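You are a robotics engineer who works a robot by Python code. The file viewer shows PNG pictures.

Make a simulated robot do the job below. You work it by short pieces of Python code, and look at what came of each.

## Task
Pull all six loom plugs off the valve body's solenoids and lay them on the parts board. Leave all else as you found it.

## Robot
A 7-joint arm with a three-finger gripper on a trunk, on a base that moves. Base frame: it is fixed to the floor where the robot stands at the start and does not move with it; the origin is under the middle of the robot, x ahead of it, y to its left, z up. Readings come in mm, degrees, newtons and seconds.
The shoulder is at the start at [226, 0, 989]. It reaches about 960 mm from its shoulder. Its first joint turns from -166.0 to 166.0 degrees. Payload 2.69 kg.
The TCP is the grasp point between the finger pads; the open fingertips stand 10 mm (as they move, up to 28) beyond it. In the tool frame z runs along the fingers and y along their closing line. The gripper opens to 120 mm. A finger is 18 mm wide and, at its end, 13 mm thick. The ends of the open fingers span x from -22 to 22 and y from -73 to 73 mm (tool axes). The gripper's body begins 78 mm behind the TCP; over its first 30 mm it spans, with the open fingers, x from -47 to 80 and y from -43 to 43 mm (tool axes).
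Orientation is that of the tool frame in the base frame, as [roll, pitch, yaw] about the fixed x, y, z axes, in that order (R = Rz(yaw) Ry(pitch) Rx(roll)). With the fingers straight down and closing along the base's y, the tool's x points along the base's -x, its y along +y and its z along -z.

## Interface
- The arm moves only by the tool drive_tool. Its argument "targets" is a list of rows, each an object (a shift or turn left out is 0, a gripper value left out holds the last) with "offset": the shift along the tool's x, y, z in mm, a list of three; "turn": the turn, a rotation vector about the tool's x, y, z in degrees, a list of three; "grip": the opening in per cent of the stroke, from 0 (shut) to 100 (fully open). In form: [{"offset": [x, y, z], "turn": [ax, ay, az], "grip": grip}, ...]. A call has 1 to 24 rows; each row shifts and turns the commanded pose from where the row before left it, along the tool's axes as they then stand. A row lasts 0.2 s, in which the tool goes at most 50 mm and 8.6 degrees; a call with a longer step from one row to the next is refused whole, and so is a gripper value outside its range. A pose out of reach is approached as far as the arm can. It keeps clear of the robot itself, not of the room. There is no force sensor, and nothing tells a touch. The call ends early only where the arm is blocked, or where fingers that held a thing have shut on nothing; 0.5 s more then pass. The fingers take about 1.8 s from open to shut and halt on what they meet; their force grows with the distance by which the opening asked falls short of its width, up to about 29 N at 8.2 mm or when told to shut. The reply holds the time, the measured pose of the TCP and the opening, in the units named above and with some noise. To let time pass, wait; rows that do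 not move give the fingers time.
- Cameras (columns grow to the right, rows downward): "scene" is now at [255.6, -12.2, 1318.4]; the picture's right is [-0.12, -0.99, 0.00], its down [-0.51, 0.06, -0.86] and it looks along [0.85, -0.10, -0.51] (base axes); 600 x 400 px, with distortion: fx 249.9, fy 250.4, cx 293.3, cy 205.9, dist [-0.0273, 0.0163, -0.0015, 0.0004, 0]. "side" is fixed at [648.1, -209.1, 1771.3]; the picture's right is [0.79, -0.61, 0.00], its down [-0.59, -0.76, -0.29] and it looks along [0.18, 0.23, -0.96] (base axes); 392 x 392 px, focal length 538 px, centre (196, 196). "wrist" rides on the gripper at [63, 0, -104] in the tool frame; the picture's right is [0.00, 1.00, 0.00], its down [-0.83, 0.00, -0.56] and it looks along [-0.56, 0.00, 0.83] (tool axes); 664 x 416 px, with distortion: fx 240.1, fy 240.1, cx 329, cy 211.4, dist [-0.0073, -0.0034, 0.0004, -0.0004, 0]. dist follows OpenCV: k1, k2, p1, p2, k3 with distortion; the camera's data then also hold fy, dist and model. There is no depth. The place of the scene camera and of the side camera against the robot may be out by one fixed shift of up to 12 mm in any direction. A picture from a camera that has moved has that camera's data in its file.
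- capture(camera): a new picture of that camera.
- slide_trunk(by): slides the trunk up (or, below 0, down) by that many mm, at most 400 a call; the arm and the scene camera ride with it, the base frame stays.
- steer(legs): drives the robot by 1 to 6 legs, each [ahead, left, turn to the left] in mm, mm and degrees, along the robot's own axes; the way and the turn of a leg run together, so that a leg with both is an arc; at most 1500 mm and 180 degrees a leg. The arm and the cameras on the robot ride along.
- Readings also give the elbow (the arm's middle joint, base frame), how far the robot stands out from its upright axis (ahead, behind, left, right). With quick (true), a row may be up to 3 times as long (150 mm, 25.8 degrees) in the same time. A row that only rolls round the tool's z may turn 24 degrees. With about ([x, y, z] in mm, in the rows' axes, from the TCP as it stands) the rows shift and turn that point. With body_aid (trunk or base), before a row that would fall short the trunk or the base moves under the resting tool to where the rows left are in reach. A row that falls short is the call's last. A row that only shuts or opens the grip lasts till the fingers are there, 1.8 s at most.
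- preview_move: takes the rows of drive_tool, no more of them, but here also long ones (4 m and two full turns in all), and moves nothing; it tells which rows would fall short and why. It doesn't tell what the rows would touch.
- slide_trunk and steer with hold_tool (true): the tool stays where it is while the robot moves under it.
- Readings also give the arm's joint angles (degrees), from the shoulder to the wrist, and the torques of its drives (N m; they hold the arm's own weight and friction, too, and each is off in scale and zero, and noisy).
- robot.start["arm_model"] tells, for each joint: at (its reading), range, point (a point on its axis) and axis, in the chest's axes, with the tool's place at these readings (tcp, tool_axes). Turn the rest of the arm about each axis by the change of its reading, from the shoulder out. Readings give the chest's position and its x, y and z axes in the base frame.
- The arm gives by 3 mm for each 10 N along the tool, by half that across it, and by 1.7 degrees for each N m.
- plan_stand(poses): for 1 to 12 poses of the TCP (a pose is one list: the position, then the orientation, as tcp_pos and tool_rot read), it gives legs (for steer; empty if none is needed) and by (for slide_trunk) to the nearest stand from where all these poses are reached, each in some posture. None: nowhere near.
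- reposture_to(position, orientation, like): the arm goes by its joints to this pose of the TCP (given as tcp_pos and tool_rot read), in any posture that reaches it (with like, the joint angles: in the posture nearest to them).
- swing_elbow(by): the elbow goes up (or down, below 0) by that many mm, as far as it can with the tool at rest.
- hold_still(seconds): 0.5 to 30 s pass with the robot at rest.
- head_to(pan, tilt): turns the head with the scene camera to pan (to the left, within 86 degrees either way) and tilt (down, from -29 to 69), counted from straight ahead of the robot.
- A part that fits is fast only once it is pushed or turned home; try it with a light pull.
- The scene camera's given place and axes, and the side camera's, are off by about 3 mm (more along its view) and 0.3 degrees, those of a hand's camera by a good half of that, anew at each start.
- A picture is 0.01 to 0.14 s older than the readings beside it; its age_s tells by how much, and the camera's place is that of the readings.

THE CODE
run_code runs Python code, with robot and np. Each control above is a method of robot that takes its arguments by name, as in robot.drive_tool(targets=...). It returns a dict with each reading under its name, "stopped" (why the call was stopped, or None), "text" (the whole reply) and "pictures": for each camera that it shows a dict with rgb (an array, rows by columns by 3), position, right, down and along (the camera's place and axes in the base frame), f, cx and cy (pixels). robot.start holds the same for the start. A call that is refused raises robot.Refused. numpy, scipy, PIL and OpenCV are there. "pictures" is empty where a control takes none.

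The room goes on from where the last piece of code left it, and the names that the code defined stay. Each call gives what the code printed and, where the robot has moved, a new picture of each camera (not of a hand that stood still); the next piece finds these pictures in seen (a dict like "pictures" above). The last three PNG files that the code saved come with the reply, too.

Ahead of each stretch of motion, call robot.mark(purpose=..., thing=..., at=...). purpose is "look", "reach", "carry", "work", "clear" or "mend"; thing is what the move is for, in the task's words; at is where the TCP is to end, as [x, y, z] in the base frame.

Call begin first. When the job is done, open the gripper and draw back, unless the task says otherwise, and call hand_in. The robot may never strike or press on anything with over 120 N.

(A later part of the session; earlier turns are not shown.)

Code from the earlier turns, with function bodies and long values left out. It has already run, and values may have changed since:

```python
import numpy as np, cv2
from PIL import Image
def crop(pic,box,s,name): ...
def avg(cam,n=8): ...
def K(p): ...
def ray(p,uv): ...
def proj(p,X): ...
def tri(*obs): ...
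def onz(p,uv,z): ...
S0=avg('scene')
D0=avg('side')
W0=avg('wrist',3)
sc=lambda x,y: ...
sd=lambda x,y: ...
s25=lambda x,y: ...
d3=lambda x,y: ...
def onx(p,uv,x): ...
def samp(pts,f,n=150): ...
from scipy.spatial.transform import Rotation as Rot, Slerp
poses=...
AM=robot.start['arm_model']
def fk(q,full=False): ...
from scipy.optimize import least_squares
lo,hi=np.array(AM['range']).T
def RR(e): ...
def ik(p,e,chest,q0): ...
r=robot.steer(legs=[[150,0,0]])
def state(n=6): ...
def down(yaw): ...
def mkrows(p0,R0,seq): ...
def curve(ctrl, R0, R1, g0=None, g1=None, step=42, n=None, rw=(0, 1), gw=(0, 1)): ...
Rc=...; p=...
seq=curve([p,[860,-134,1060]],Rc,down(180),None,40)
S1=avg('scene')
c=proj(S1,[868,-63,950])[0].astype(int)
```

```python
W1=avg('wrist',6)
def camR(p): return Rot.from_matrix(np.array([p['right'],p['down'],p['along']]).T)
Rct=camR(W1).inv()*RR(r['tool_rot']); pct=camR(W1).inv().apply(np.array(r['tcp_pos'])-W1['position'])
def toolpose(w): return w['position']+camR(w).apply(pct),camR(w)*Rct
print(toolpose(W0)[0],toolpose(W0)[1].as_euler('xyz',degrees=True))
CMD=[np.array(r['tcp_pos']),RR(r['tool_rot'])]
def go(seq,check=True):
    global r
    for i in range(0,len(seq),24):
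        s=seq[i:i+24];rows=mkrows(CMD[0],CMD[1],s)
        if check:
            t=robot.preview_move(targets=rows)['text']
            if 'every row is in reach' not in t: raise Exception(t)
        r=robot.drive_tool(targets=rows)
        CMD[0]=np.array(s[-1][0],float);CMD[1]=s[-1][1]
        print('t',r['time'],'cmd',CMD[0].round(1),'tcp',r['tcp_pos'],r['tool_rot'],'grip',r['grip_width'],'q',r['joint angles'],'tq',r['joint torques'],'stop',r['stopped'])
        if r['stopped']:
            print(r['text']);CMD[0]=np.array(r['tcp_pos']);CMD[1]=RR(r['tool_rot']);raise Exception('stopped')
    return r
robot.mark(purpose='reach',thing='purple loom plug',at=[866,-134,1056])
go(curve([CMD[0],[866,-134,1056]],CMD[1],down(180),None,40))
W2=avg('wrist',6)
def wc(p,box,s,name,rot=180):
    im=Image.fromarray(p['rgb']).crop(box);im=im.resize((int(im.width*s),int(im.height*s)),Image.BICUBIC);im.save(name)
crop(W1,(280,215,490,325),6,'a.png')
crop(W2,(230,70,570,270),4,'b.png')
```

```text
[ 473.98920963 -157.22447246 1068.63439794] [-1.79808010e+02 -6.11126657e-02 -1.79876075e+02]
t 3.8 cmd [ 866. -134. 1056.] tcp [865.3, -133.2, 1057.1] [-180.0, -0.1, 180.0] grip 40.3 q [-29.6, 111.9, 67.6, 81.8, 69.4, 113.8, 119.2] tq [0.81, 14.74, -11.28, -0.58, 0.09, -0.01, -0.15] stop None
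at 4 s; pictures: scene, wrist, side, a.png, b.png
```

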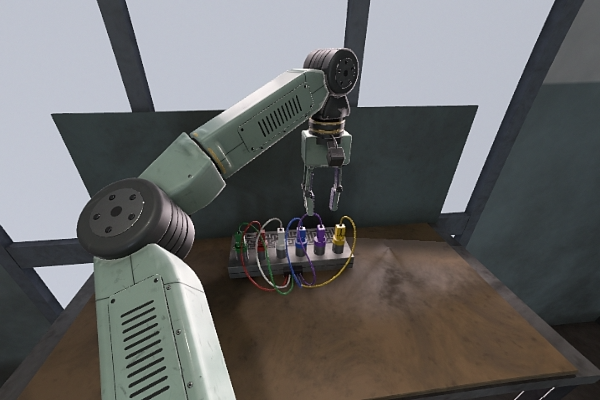

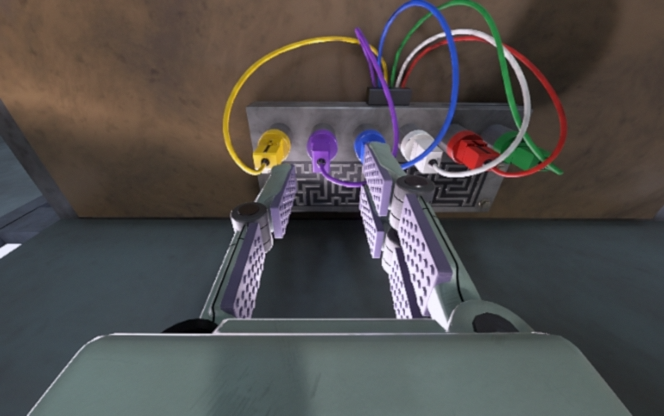

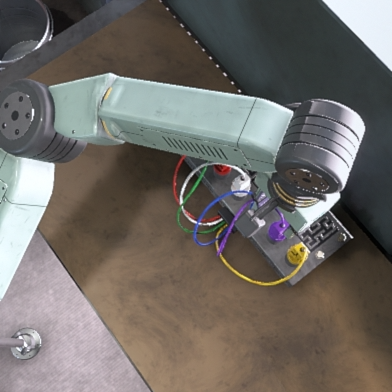

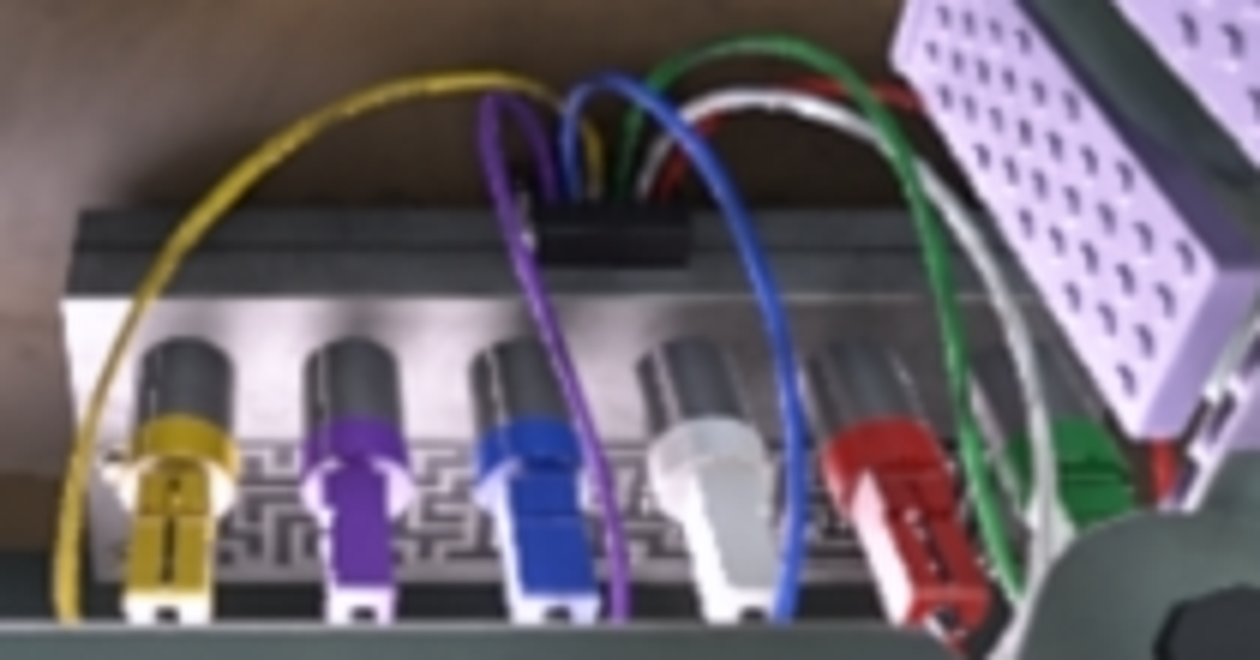

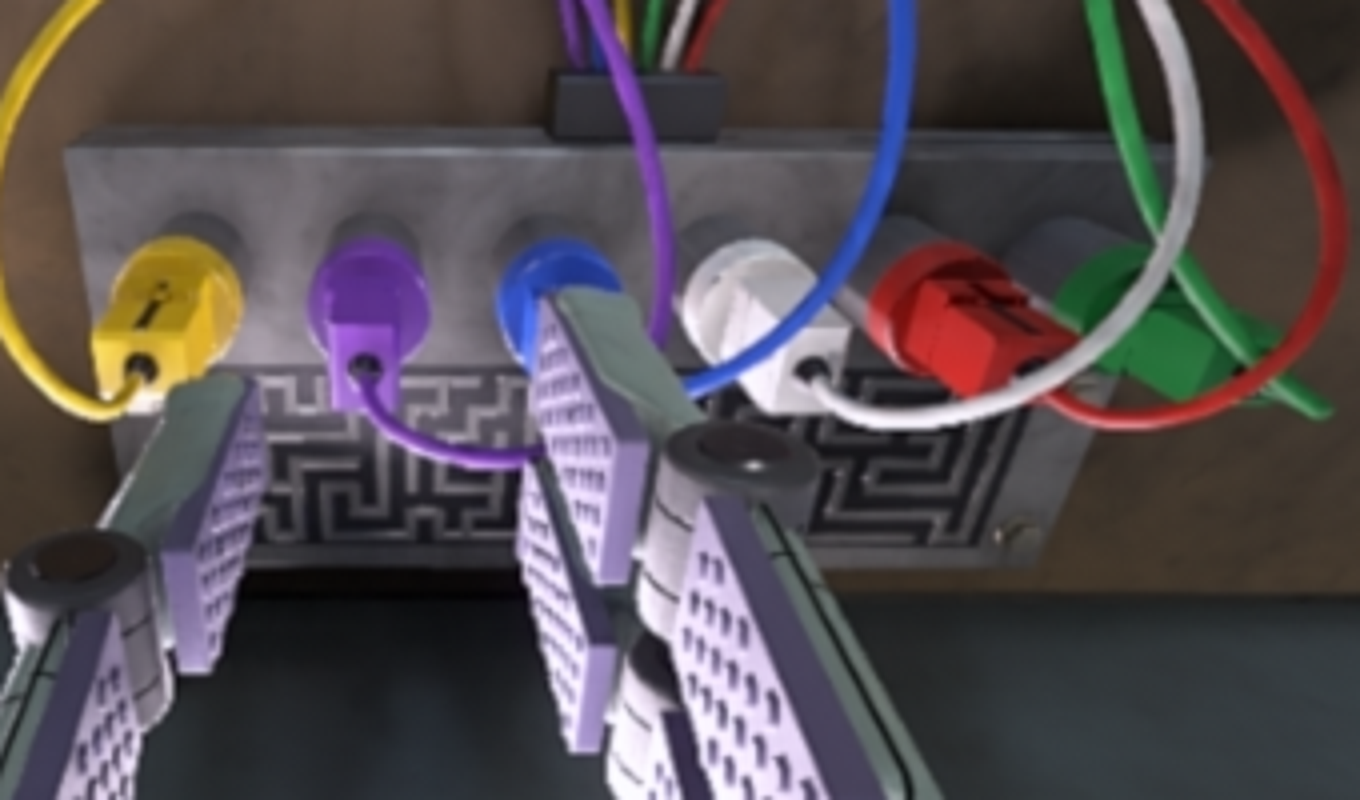

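```python
crop(W2,(245,115,345,185),14,'a.png')
crop(W2,(390,115,550,190),9,'b.png')
crop(W1,(295,265,425,322),11,'c.png')
w2=lambda x,y:(230+x/4-.5,70+y/4-.5)
w1=lambda x,y:(280+x/6-.5,215+y/6-.5)
s1=lambda x,y:(210+x/8-.5,189+y/8-.5)
for n,a,b in [('y fl',(126,595),(93,337)),('y fr',(211,595),(187,337)),('p fl',(328,589),(329,323)),('p fr',(392,589),(396,323)),('w fl',(716,589),(783,326)),('FR',(63,298),(66,150)),('loom',(537,262),(550,137))]:
    print(n,tri((W1,w1(*a)),(W2,w2(*b))))
for n,a,b,c_ in [('y',(140,368),(711,773),(1045,288)),('p',(365,366),(614,652),(888,298)),('w',(812,371),(413,417),(567,320))]:
    print(n,tri((W2,w2(*a)),(D0,sd(*b)),(S1,s1(*c_))),tri((D0,sd(*b)),(S1,s1(*c_))),onz(W2,w2(*a),982))
```

```text
y fl (array([ 870.5, -195.6,  969.9]), [0.0, 0.0])
y fr (array([ 870.2, -175.7,  970.2]), [0.4, 0.4])
p fl (array([ 867.3, -147.1,  970.3]), [0.3, 0.3])
p fr (array([ 867.1, -132.7,  970.6]), [0.5, 0.5])
w fl (array([867.4, -54.6, 970.4]), [0.3, 0.3])
FR (array([ 847.8, -218.5,  895.5]), [0.1, 0.1])
loom (array([846.2, -89.9, 883.2]), [2.3, 2.3])
y (array([ 870. , -182. ,  981.2]), [2.7, 2.5, 1.9]) (array([ 868.2, -181.1,  981.5]), [1.6, 1.6]) [ 872.3 -183.4  982. ]
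p (array([ 871.1, -136.4,  980.2]), [3.2, 2.0, 3.0]) (array([ 869.6, -134.8,  980.9]), [1.9, 1.9]) [ 871.8 -139.2  982. ]
w (array([873.3, -42.7, 976.2]), [5.8, 4.5, 3.9]) (array([867.9, -40.6, 982.8]), [1.3, 1.3]) [872.5 -51.3 982. ]
at 4 s; pictures: a.png, b.png, c.png
```

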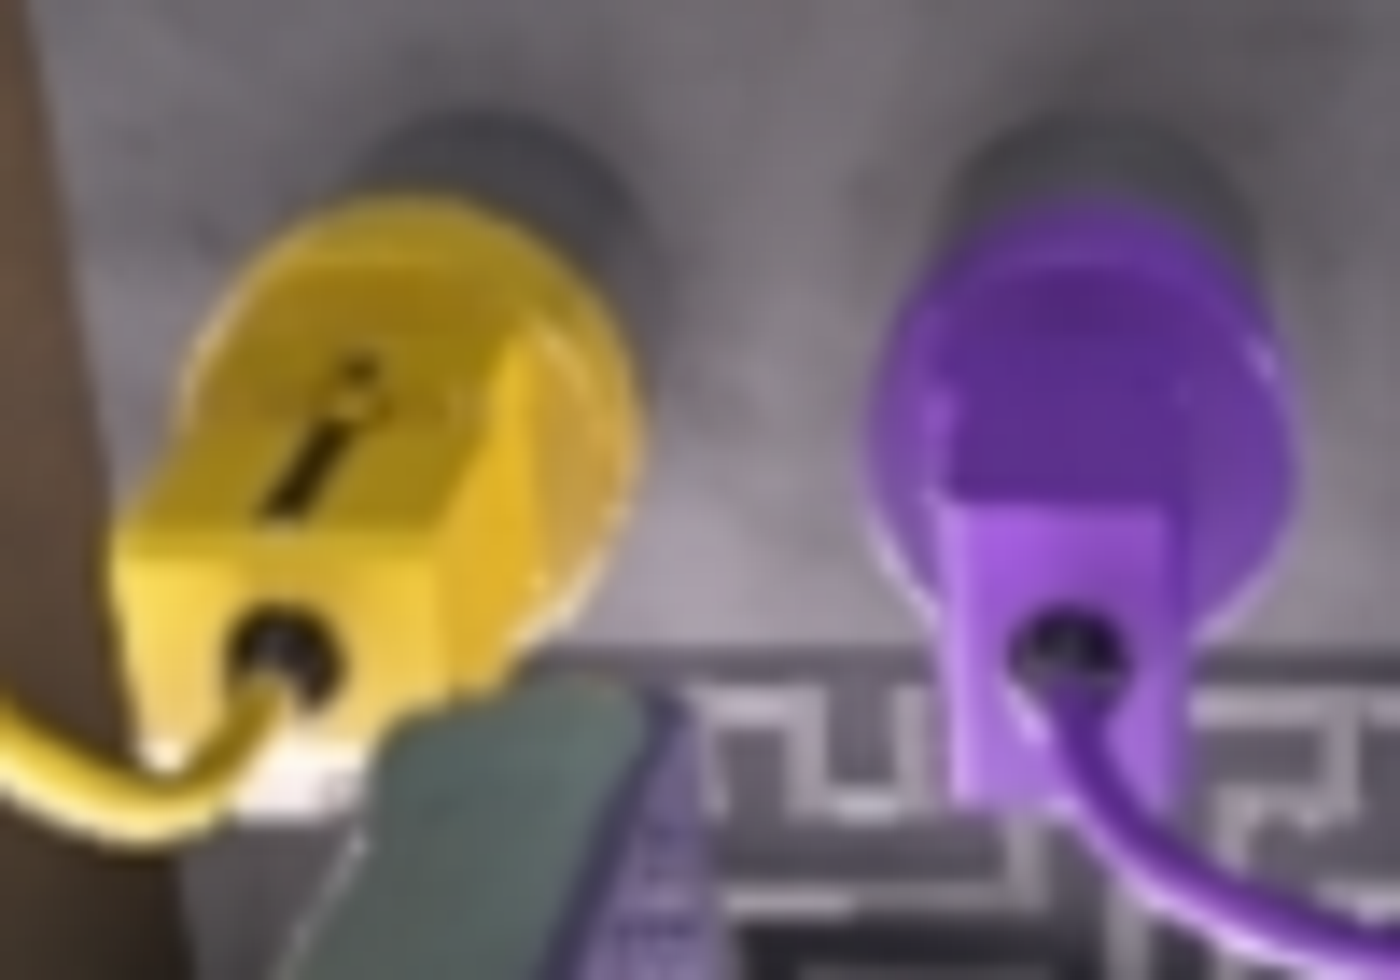

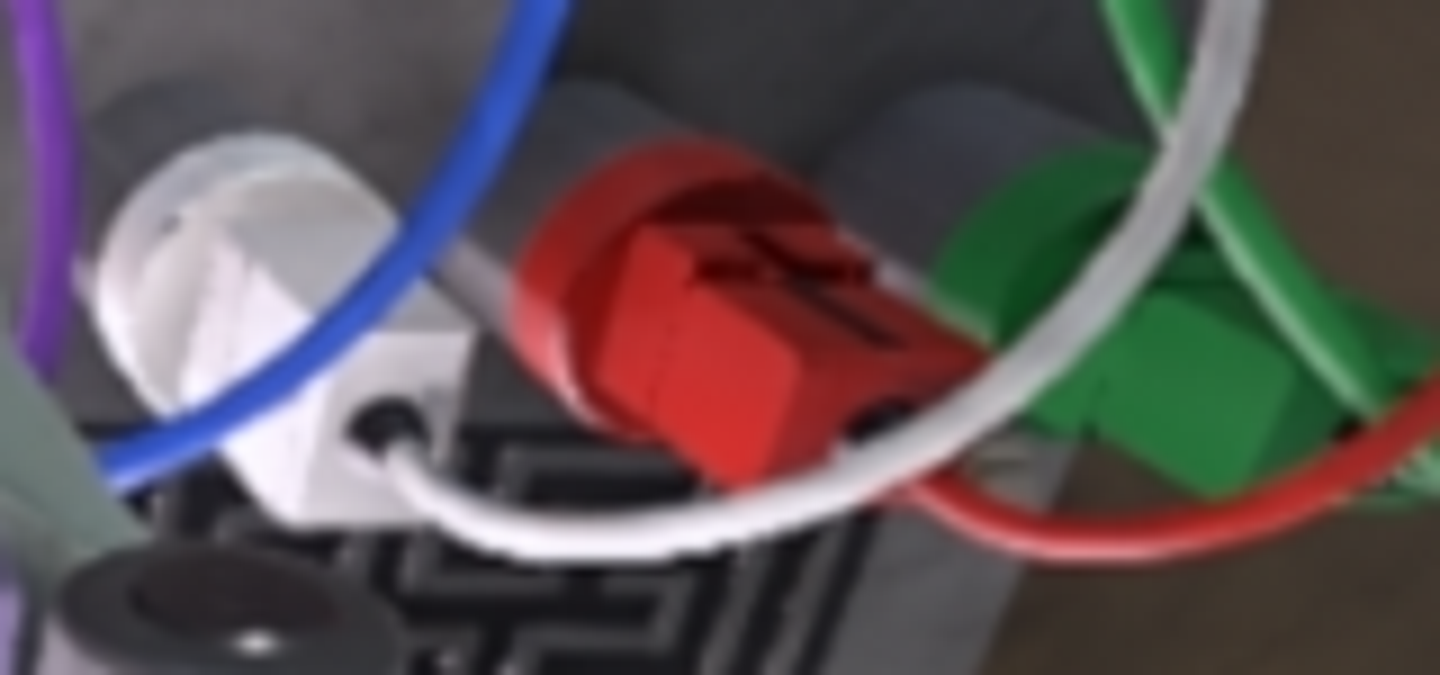

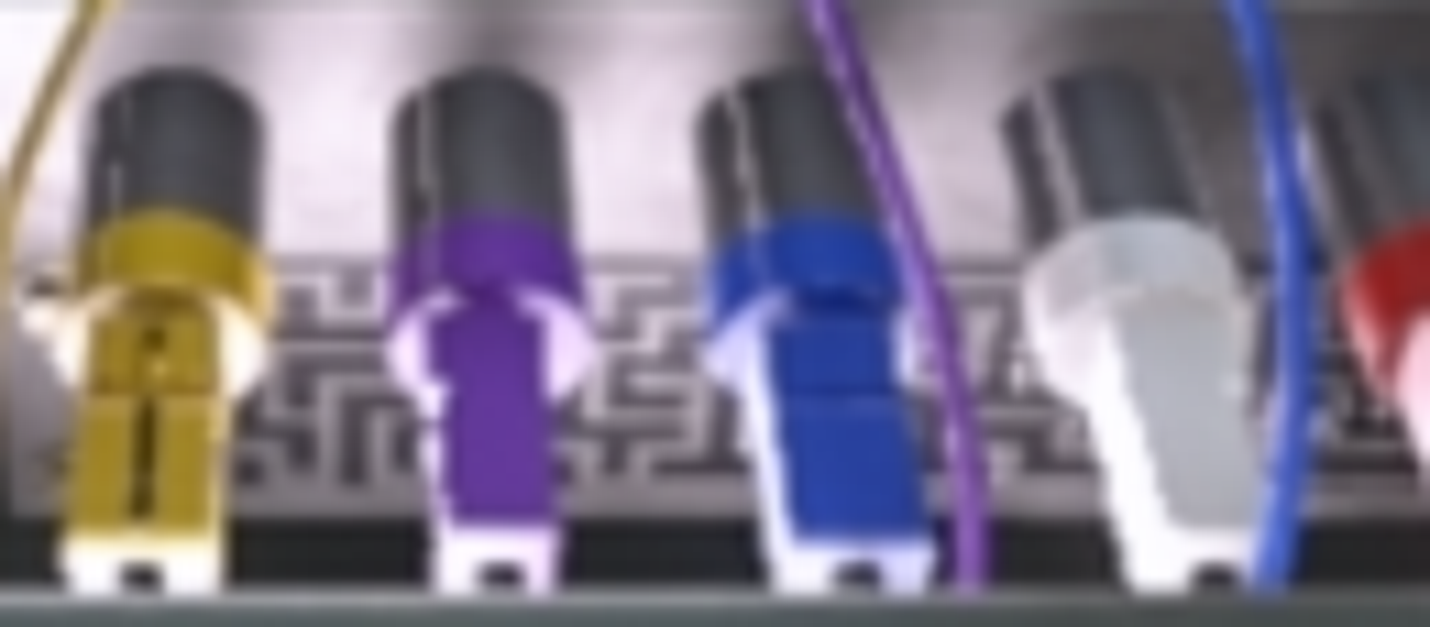

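```python
crop(W2,(255,130,415,270),8,'a.png')
crop(W1,(140,140,540,300),3.5,'b.png')
S2=avg('scene');D2=avg('side')
crop(S2,(280,150,370,260),10,'c.png')
```

```text
at 4 s; pictures: a.png, b.png, c.png
```

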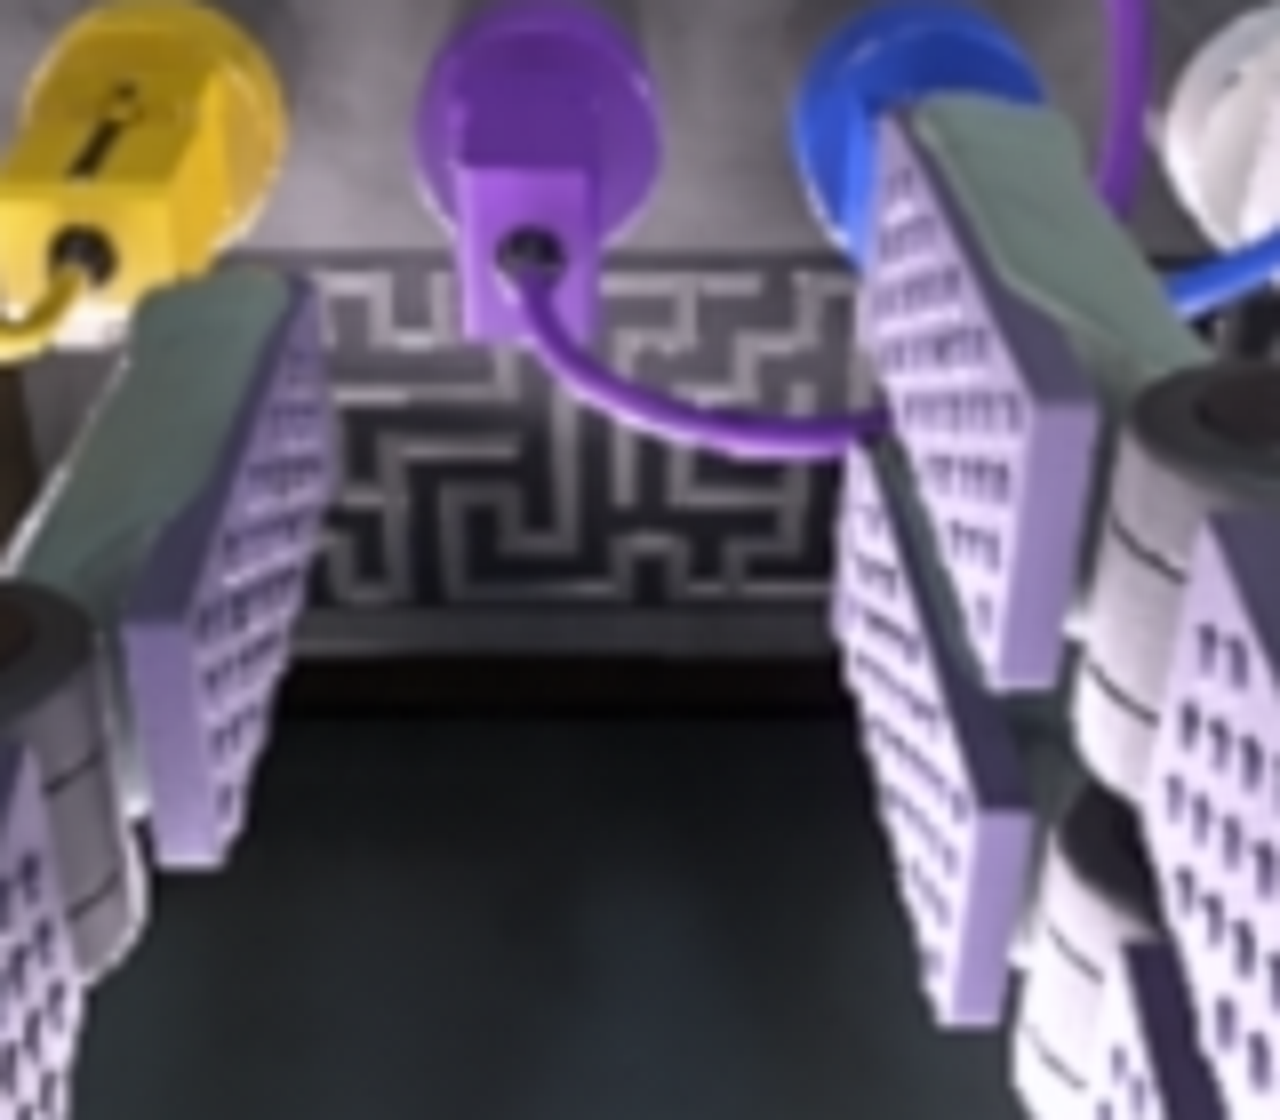

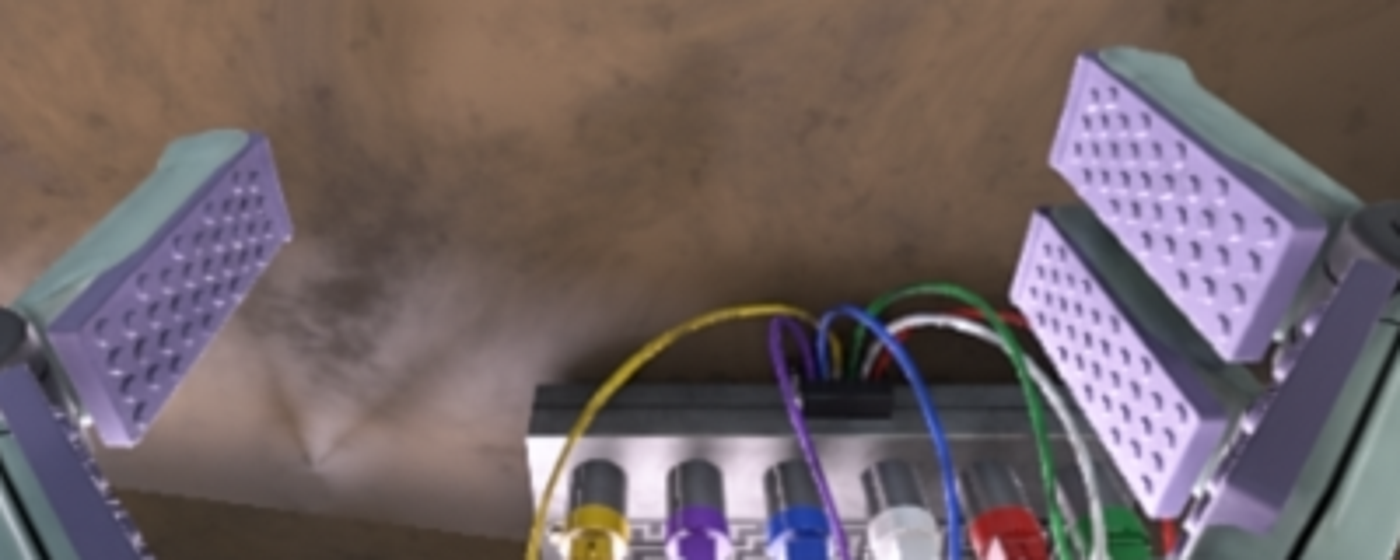

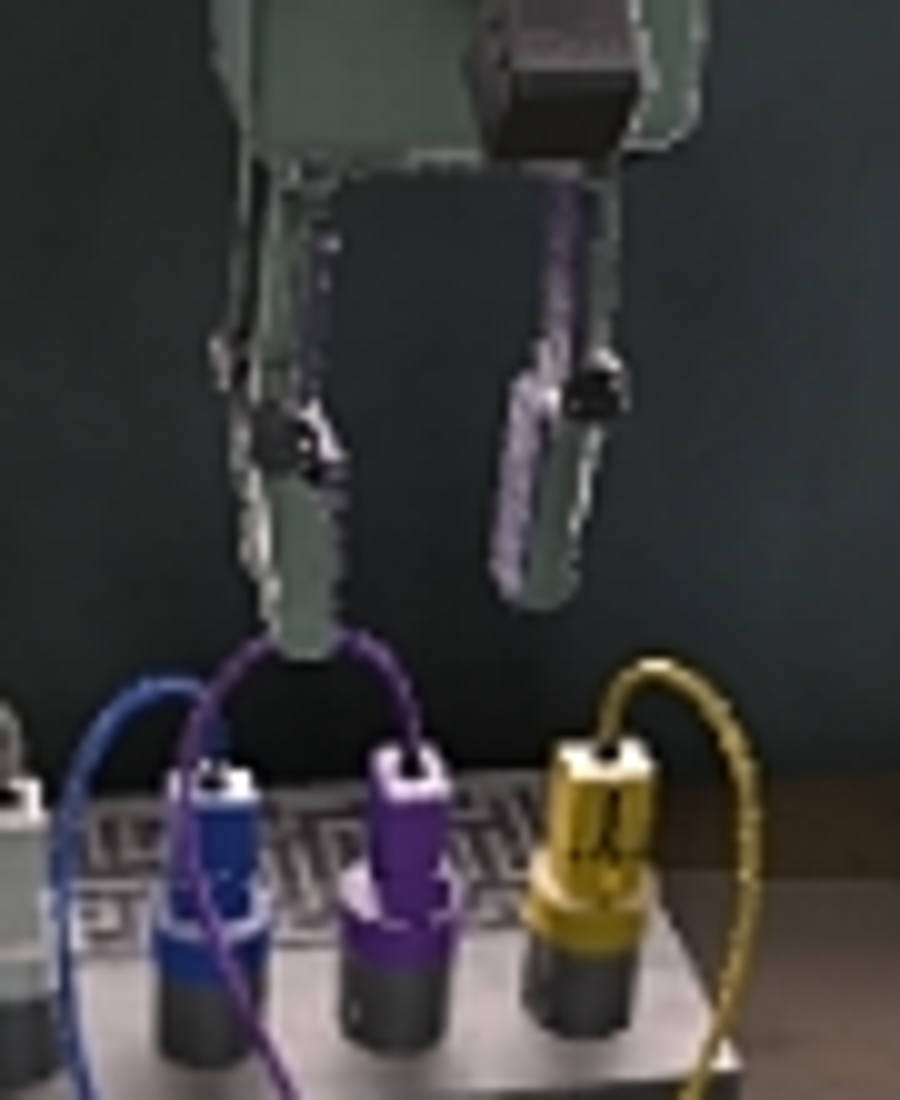

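```python
a2=lambda x,y:(255+x/8-.5,130+y/8-.5)
a1=lambda x,y:(140+x/3.5-.5,140+y/3.5-.5)
# nominal camera in tool frame
Rtc=Rct.inv();ptc=-Rtc.apply(pct);print(ptc,Rtc.as_matrix().T.round(3))
def camtool(d):
    M=(Rot.from_rotvec(d[3:6],degrees=True)*Rtc).as_matrix()
    p=dict(W2);p.update(position=ptc+d[:3],right=M[:,0],down=M[:,1],along=M[:,2]);return p
# (x, side, end(0 tip,1 root), pixel)
o2=[(9,-1,0,(308,283)),(-9,-1,0,(337,470)),(9,-1,1,(183,624)),(-9,-1,1,(224,865)),(22,1,0,(886,110)),(4,1,0,(857,325)),(22,1,1,(1033,404)),(4,1,1,(997,689)),(-4,1,1,(979,813)),(-22,1,1,(949,1026)),(-22,1,0,(834,625))]
o1=[(9,-1,0,(265,137)),(-9,-1,0,(292,236)),(9,-1,1,(76,333)),(-9,-1,1,(132,445)),(22,1,0,(1081,56)),(4,1,0,(1050,162)),(22,1,1,(1296,228)),(4,1,1,(1233,360)),(-4,1,0,(1036,212)),(-22,1,0,(1011,298)),(-4,1,1,(1201,421)),(-22,1,1,(1156,518))]
c0=camtool(np.zeros(6))
for ob,f,g in ((o2,a2,40.3),(o1,a1,119.8)):
    for x,s,e,uv in ob:
        o,v=ray(c0,f(*uv));print(x,s,e,(o+v*(s*g/2-o[1])/v[1]).round(1),(o+v*(x-o[0])/v[0]).round(1))
def res(d):
    c=camtool(d);out=[]
    for ob,f,g,zt in ((o2,a2,40.3,d[6]),(o1,a1,119.8,d[7])):
        for x,s,e,uv in ob:
            xc=0 if s<0 else np.sign(x)*13
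            out+=list(proj(c,[xc+np.sign(x-xc)*d[9],s*(g/2+d[10]),zt-e*d[8]])[0]-f(*uv))
    return np.r_[np.array(out)/0.5,d[:3]/2,d[3:6]/0.2,(d[7]-9.5)/0.7,d[10]/0.5]
rr=least_squares(res,[0,0,0,0,0,0,27,10,40,9,0]);print(rr.x.round(2),np.abs(rr.fun).mean());DC=rr.x[:6]
```

```text
[  65.29832975    1.01396857 -104.9       ] [[ 0.002  1.    -0.002]
 [-0.831  0.001 -0.557]
 [-0.557  0.003  0.831]]
9 -1 0 [  8.4 -20.2  30. ] [  9.  -19.9  28.7]
-9 -1 0 [-11.1 -20.2  36.8] [ -9.  -19.6  33. ]
9 -1 1 [ 11.1 -20.2 -21.1] [  9.  -21.  -17.9]
-9 -1 1 [ -6.6 -20.2 -19.4] [ -9.  -20.9 -16.5]
22 1 0 [25.5 20.2 18.2] [22.  21.8 28.9]
4 1 0 [ 8.3 20.2 23. ] [ 4.  21.6 32.5]
22 1 1 [ 28.2  20.2 -29.9] [ 22.   23.3 -17.4]
4 1 1 [ 13.7  20.2 -30.7] [  4.   23.8 -16.7]
-4 1 1 [  6.3  20.2 -30.7] [ -4.   23.5 -17.8]
-22 1 1 [ -8.   20.2 -30.9] [-22.   23.8 -16.8]
-22 1 0 [-16.7  20.2  21.8] [-22.   21.4  30. ]
9 -1 0 [  8.  -59.9  12.3] [  9.  -58.8  10.2]
-9 -1 0 [ -9.8 -59.9  11.8] [ -9.  -59.2  10.5]
9 -1 1 [  9.6 -59.9 -37. ] [  9.  -60.5 -36.3]
-9 -1 1 [ -7.1 -59.9 -37. ] [ -9.  -61.5 -35.2]
22 1 0 [22.9 59.9  7.8] [22.  61.1 10.2]
4 1 0 [ 6.1 59.9  8. ] [ 4. 62. 12.]
22 1 1 [ 24.2  59.9 -39.4] [ 22.  63. -36.]
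4 1 1 [  8.3  59.9 -39.7] [  4.   64.4 -34.8]
-4 1 0 [-2.6 59.9  7.8] [-4.  61.1 10.1]
-22 1 0 [-19.5  59.9   7.9] [-22.   61.6  11.2]
-4 1 1 [ -0.6  59.9 -39.5] [ -4.   62.9 -36.2]
-22 1 1 [-16.2  59.9 -40. ] [-22.   64.1 -35.4]
[-1.84 -2.12 -3.44 -0.36  0.98 -0.16 28.96  9.92 48.89  8.47  1.51] 1.5745472350809264
at 4 s; pictures: none, as the robot has not moved
```

```python
def res(d):
    c=camtool(d);out=[]
    for ob,f,g,zt in ((o2,a2,40.3,d[6]),(o1,a1,119.8,d[7])):
        for x,s,e,uv in ob:
            xc=0 if s<0 else np.sign(x)*13
            out+=list(proj(c,[xc+np.sign(x-xc)*d[9],s*(g/2+d[10+e]),zt-e*d[8]])[0]-f(*uv))
    return np.r_[np.array(out)/0.5,d[:3]/2,d[3:6]/0.2,(d[7]-9.5)/0.7,(d[6]-27.3)/0.7,d[10]/0.5]
rr=least_squares(res,[0,0,0,0,0,0,27,10,40,9,0,0]);print(rr.x.round(2),np.abs(rr.fun).mean());DC=rr.x[:6];X0=rr.x
def wfix(w,d):
    p,Rt=toolpose(w);c=camtool(d);q=dict(w)
    q.update(position=p+Rt.apply(c['position']),right=Rt.apply(c['right']),down=Rt.apply(c['down']),along=Rt.apply(c['along']));return q
def ffix(w,d):
    Rr=Rot.from_rotvec(d[3:6],degrees=True);q=dict(w)
    q.update(position=w['position']+d[:3],right=Rr.apply(w['right']),down=Rr.apply(w['down']),along=Rr.apply(w['along']));return q
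z14=lambda x,y:(245+x/14-.5,115+y/14-.5); z9=lambda x,y:(390+x/9-.5,115+y/9-.5); z11=lambda x,y:(295+x/11-.5,265+y/11-.5); s2=lambda x,y:(280+x/10-.5,150+y/10-.5)
OB={'yfl':[('W1',z11(62,540)),('W2',z14(115,550)),('S2',s2(652,773))],'yfr':[('W1',z11(220,540)),('W2',z14(440,550)),('S2',s2(566,777))],
'pfl':[('W1',z11(436,529)),('W2',z14(943,508)),('S2',s2(447,797))],'pfr':[('W1',z11(555,529)),('W2',z14(1172,510)),('S2',s2(386,800))],
'wfl':[('W1',z11(1152,530)),('W2',z9(320,331)),('S1',s1(546,350))],'wfr':[('W2',z9(475,333)),('S1',s1(594,348))],
'FR':[('W1',w1(63,298)),('W2',w2(66,150)),('S0',sc(977,452)),('D0',sd(660,953)),('S2',s2(741,1068))],
'FL':[('W2',w2(1208,160)),('S0',sc(147,515)),('D0',sd(98,265)),('S1',s1(142,628))],
'BL':[('W2',w2(1040,567)),('D0',sd(397,60))],
'bolt':[('W2',w2(1018,538)),('D0',sd(381,100))],
'y':[('W2',z14(283,660)),('D0',sd(711,773)),('S1',s1(1045,286))],'p':[('W2',z14(1068,665)),('D0',sd(614,652)),('S1',s1(888,296))],'w':[('W2',z9(390,428)),('D0',sd(413,417)),('S1',s1(567,318))],
'b':[('D0',sd(508,533)),('S1',s1(728,307)),('S0',sc(628,254))],'r':[('D0',sd(322,305)),('W2',z9(885,430)),('S0',sc(358,270))],'g':[('D0',sd(225,198)),('S1',s1(229,342)),('W2',z9(1380,435))]}
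PIC=dict(W1=W1,W2=W2,S0=S0,S1=S1,S2=S2,D0=D0)
def cams(x):
    return {k:(wfix(v,x[:6]) if k[0]=='W' else ffix(v,x[12:18] if k[0]=='S' else x[18:24])) for k,v in PIC.items()}
def res2(x):
    C=cams(x);out=[]
    for i,(n,ob) in enumerate(OB.items()):
        for k,uv in ob: out+=list((proj(C[k],x[27+3*i:30+3*i])[0]-uv)/0.5)
    p,Rt=toolpose(W2)
    for tp,uv in (([20,26.5,27.5],(305,658)),([7,-26.5,27.5],(543,610))): out+=list((proj(C['S2'],p+Rt.apply(tp))[0]-s2(*uv))/0.8)
    return np.r_[res(x[:12]),out,(x[12:15]-x[24:27])/3,(x[18:21]-x[24:27])/3,x[15:18]/.3,x[21:24]/.3,x[24:27]/7]
x0=np.r_[X0,np.zeros(15),np.concatenate([tri(*[(PIC[k],uv) for k,uv in ob])[0] for ob in OB.values()])]
r2=least_squares(res2,x0,loss='soft_l1');XB=r2.x;print(XB[:27].round(2),np.abs(r2.fun).mean())
for i,n in enumerate(OB):print(n,XB[27+3*i:30+3*i].round(1))
WF=lambda w:wfix(w,XB[:6]);SF=lambda w:ffix(w,XB[12:18]);DF=lambda w:ffix(w,XB[18:24])
zt=XB[27+2:27+18:3].mean();print(zt)
for n,uv in [('p',z14(943,508)),('p',z14(1172,510)),('p',z14(957,803)),('p',z14(1170,805)),('w',z9(475,333)),('w',z9(297,526)),('y',z14(115,550)),('y',z14(440,550)),('y back',z14(250,820)),('r fl',z9(800,353)),('r bl',z9(745,500)),('r fr',z9(995,353)),('g fl',z9(1295,365)),('g bl',z9(1222,497))]: print(n,onz(WF(W2),uv,zt))
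for n,uv in [('top',z11(140,540)),('split',z11(150,392)),('sock bot',z11(155,315))]: print(n,onx(WF(W1),uv,XB[27]))
print('body bottom',onx(WF(W1),w1(80,212),XB[27+18]),onx(SF(S1),s1(158,712),XB[27+18]))
print('board',tri((WF(W0),(88,184)),(WF(W1),(18,69))))
```

```text
[-4.400e-01 -1.400e+00 -1.110e+00 -1.200e-01 -0.000e+00  1.000e-02
  2.773e+01  9.210e+00  4.647e+01  8.480e+00  1.800e-01  2.000e+00] 0.6532239328048043
[-5.800e-01 -1.350e+00 -1.430e+00 -9.000e-02  9.000e-02  1.000e-02
  2.744e+01  8.980e+00  4.645e+01  8.490e+00  1.300e-01  2.000e+00
  9.920e+00 -7.920e+00 -9.570e+00 -1.100e-01  7.000e-02  3.000e-02
  9.250e+00 -5.330e+00 -1.203e+01  3.000e-02 -8.000e-02  8.000e-02
  9.060e+00 -6.080e+00 -1.013e+01] 0.642510228549499
yfl [ 871.1 -197.   970.4]
yfr [ 870.8 -177.3  970.9]
pfl [ 868.5 -148.   970.4]
pfr [ 868.5 -134.1  970.5]
wfl [868.8 -54.5 969.9]
wfr [867.7 -41.9 972.8]
FR [ 847.5 -219.1  897.7]
FL [848.8  78.4 895.7]
BL [973.2  75.9 902. ]
bolt [962.5  66.  900.4]
y [ 876.7 -187.1  973.6]
p [ 877.1 -140.8  973.3]
w [876.5 -47.7 974. ]
b [876.1 -93.9 974.4]
r [ 8.772e+02 -7.000e-01  9.725e+02]
g [877.   46.2 972.8]
970.8022730319857
p [ 868.3 -147.9  970.8]
p [ 868.4 -134.5  970.8]
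p [ 887.  -147.7  970.8]
p [ 887.1 -134.6  970.8]
w [868.5 -40.7 970.8]
w [887.7 -52.9 970.8]
y [ 870.9 -196.8  970.8]
y [ 870.9 -177.6  970.8]
y back [ 888.2 -191.4  970.8]
r fl [870.2 -10.2 970.8]
r bl [884.8 -10.5 970.8]
r fr [870.1   7.9 970.8]
g fl [871.   36.5 970.8]
g bl [884.2  35.6 970.8]
top [ 871.1 -187.1  970.5]
split [ 871.1 -187.3  948. ]
sock bot [ 871.1 -187.5  935.4]
body bottom [ 847.5 -218.9  862.8] [847.5  78.1 863.5]
board (array([ 571.2, -511.9,  861.9]), [0.6, 0.6])
at 4 s; pictures: none, as the robot has not moved
```

```python
PY=dict(y=-187.3,p=-140.9,b=-94.1,w=-47.4,r=-0.8,g=45.9);PX=877.5;ZG=977.5
print(toolpose(W2)[0],toolpose(W2)[1].as_euler('xyz',degrees=True))
CMD[0]=toolpose(W2)[0]
T=np.array([PX,PY['p'],ZG])
robot.mark(purpose='reach',thing='purple loom plug',at=T.tolist())
go(curve([CMD[0],T+[0,0,65],T+[0,0,40],T],CMD[1],down(180),None,32,step=25))
def look(name='a.png',box=(215,110,465,320),s=5):
    w=avg('wrist',5);crop(w,box,s,name);p,Rt=toolpose(w);print('tool',p.round(1),Rt.as_euler('xyz',degrees=True).round(1));return w
def lookS(name='b.png',box=(200,170,400,340),s=6):
    w=avg('scene',5);crop(w,box,s,name);return w
w=look();s=lookS()
```

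```text
[ 865.45392908 -134.12458267 1055.38864241] [-179.86885066   -0.18822962 -179.97397986]
t 5.5 cmd [ 877.5 -140.9  977.5] tcp [877.2, -140.1, 979.0] [-180.0, -0.1, 180.0] grip 32.5 q [-31.5, 108.6, 75.5, 88.0, 71.2, 104.4, 118.8] tq [1.31, 13.98, -12.27, -0.79, 0.03, 0.15, -0.13] stop None
tool [ 878.9 -141.2  976. ] [-179.9   -0.2 -180. ]
at 5 s; pictures: scene, wrist, side, a.png, b.png
```

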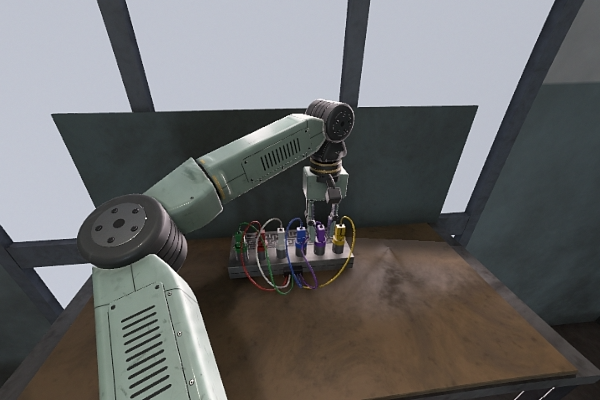

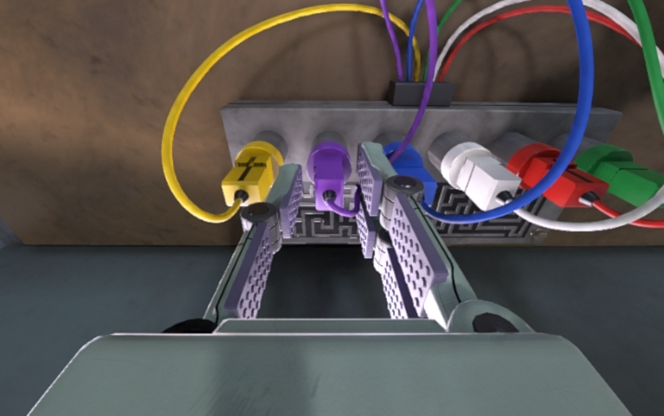

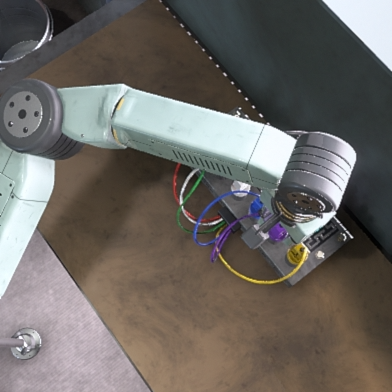

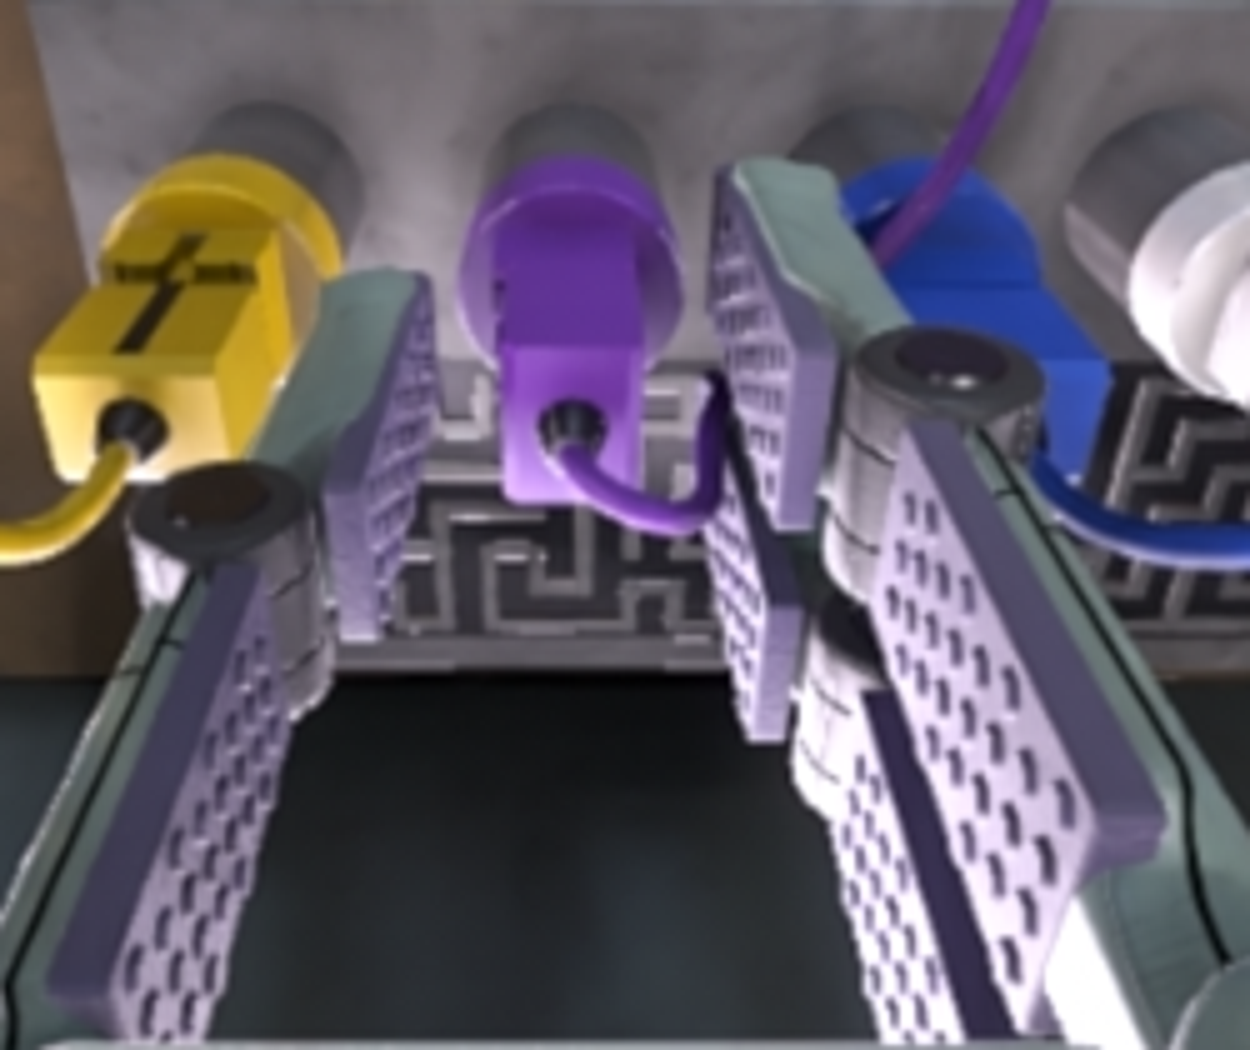

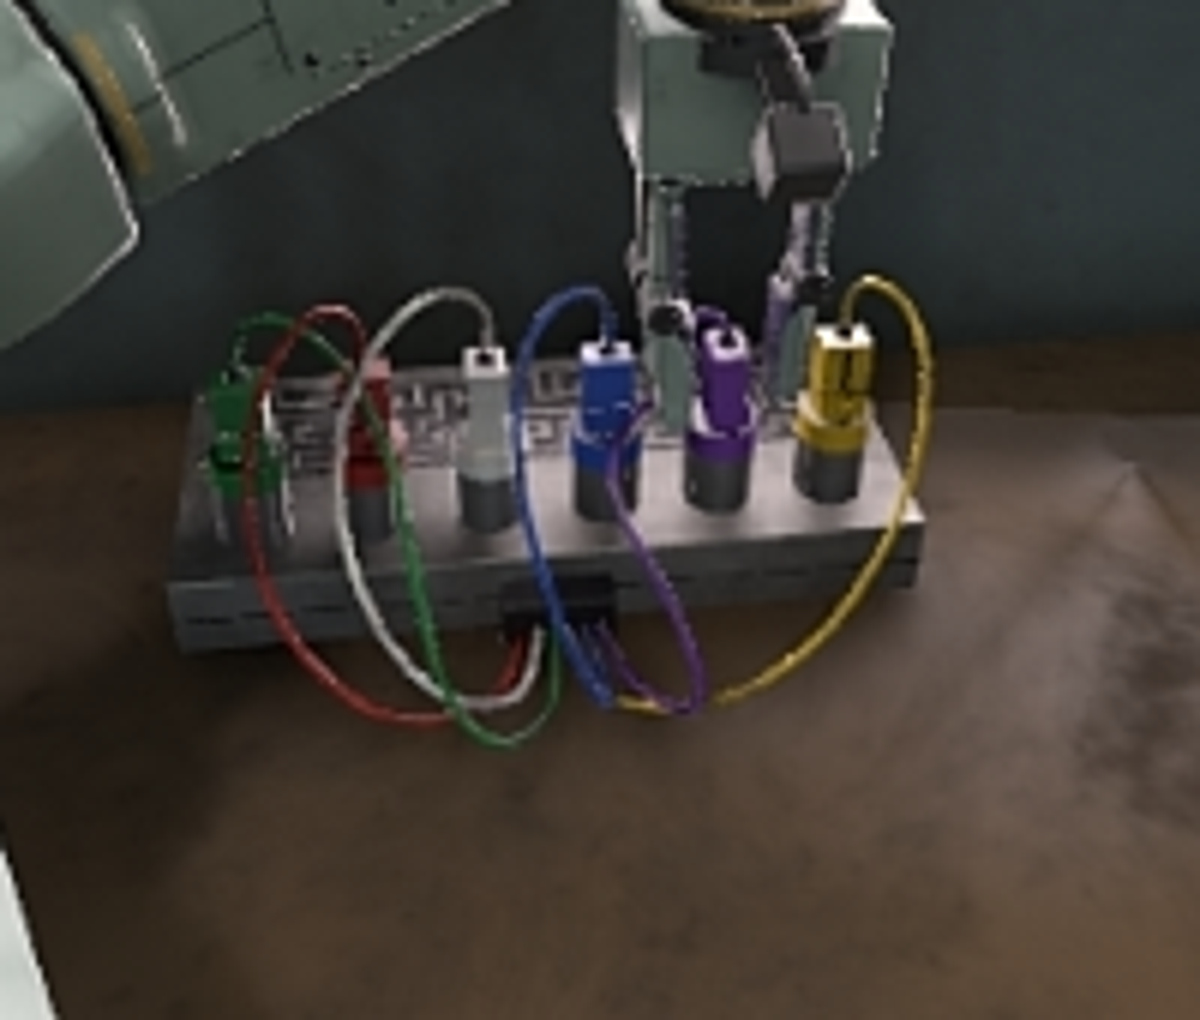

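```python
W3_=w
CT=camtool(XB[:6])
l5=lambda x,y:(215+x/5-.5,110+y/5-.5)
def intool(uvs,wid):
    (o,v1),(o,v2)=ray(CT,uvs[0]),ray(CT,uvs[1])
    dz=wid/np.linalg.norm(v1/v1[2]-v2/v2[2]);return [onz(CT,u,o[2]+dz) for u in uvs]
print(intool([l5(35,373),l5(1106,358),l5(504,347),l5(644,347),l5(507,500),l5(637,500),l5(217,373)],112.4))
for uv,u2 in ((l5(35,373),z14(115,550)),(l5(504,347),z14(943,508)),(l5(217,373),z14(440,550))): print(onz(WF(w),uv,970.7),tri((WF(w),uv),(WF(W2),u2)))
print(onx(WF(w),l5(170,284),870.9),onx(WF(w),l5(190,232),870.9))
```

```text
[array([  6.6, -56.3,   6.6]), array([ 8.4, 56.1,  6.6]), array([ 9.6, -6.9,  6.6]), array([9.6, 7.6, 6.6]), array([-9.4, -7.2,  6.6]), array([-9.4,  7.5,  6.6]), array([  6.5, -37.2,   6.6])]
[ 871.7 -197.   970.7] (array([ 870.1, -195.7,  973.6]), [0.2, 0.2])
[ 868.7 -148.1  970.7] (array([ 867.4, -147.8,  973.4]), [0.1, 0.1])
[ 871.7 -178.   970.7] (array([ 869.1, -176.5,  975.7]), [0.1, 0.1])
[ 870.9 -188.7  949.3] [ 870.9 -190.9  932.2]
at 5 s; pictures: none, as the robot has not moved
```

```python
def grip(mm):
    global r
    r=robot.drive_tool(targets=[{'grip':mm/1.2}]);print('grip',r['grip_width'],r['tcp_pos'],r['joint torques'],r['stopped']);return r
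robot.mark(purpose='work',thing='purple loom plug',at=(T+[0,0,30]).tolist())
grip(0)
w=look('c.png')
if 10<r['grip_width']<17:
    go([(T+[0,0,h],CMD[1],None) for h in (3,7,12,17,23,30)])
w=look();s=lookS()
```

```text
grip 15.2 [877.5, -140.1, 979.0] [0.64, 14.49, -12.47, -0.04, -0.47, 0.42, -0.12] None
tool [ 879.2 -141.2  976. ] [-1.799e+02 -1.000e-01 -1.799e+02]
t 8.6 cmd [ 877.5 -140.9 1007.5] tcp [877.3, -140.2, 1008.5] [-180.0, -0.1, -179.9] grip 15.2 q [-30.5, 110.9, 73.8, 84.8, 69.6, 107.0, 119.7] tq [0.31, 14.7, -12.24, -0.85, 0.01, -0.02, -0.08] stop None
tool [ 879.6 -141.  1007.4] [-1.799e+02 -1.000e-01 -1.799e+02]
at 9 s; pictures: scene, wrist, side, c.png, a.png, b.png
```

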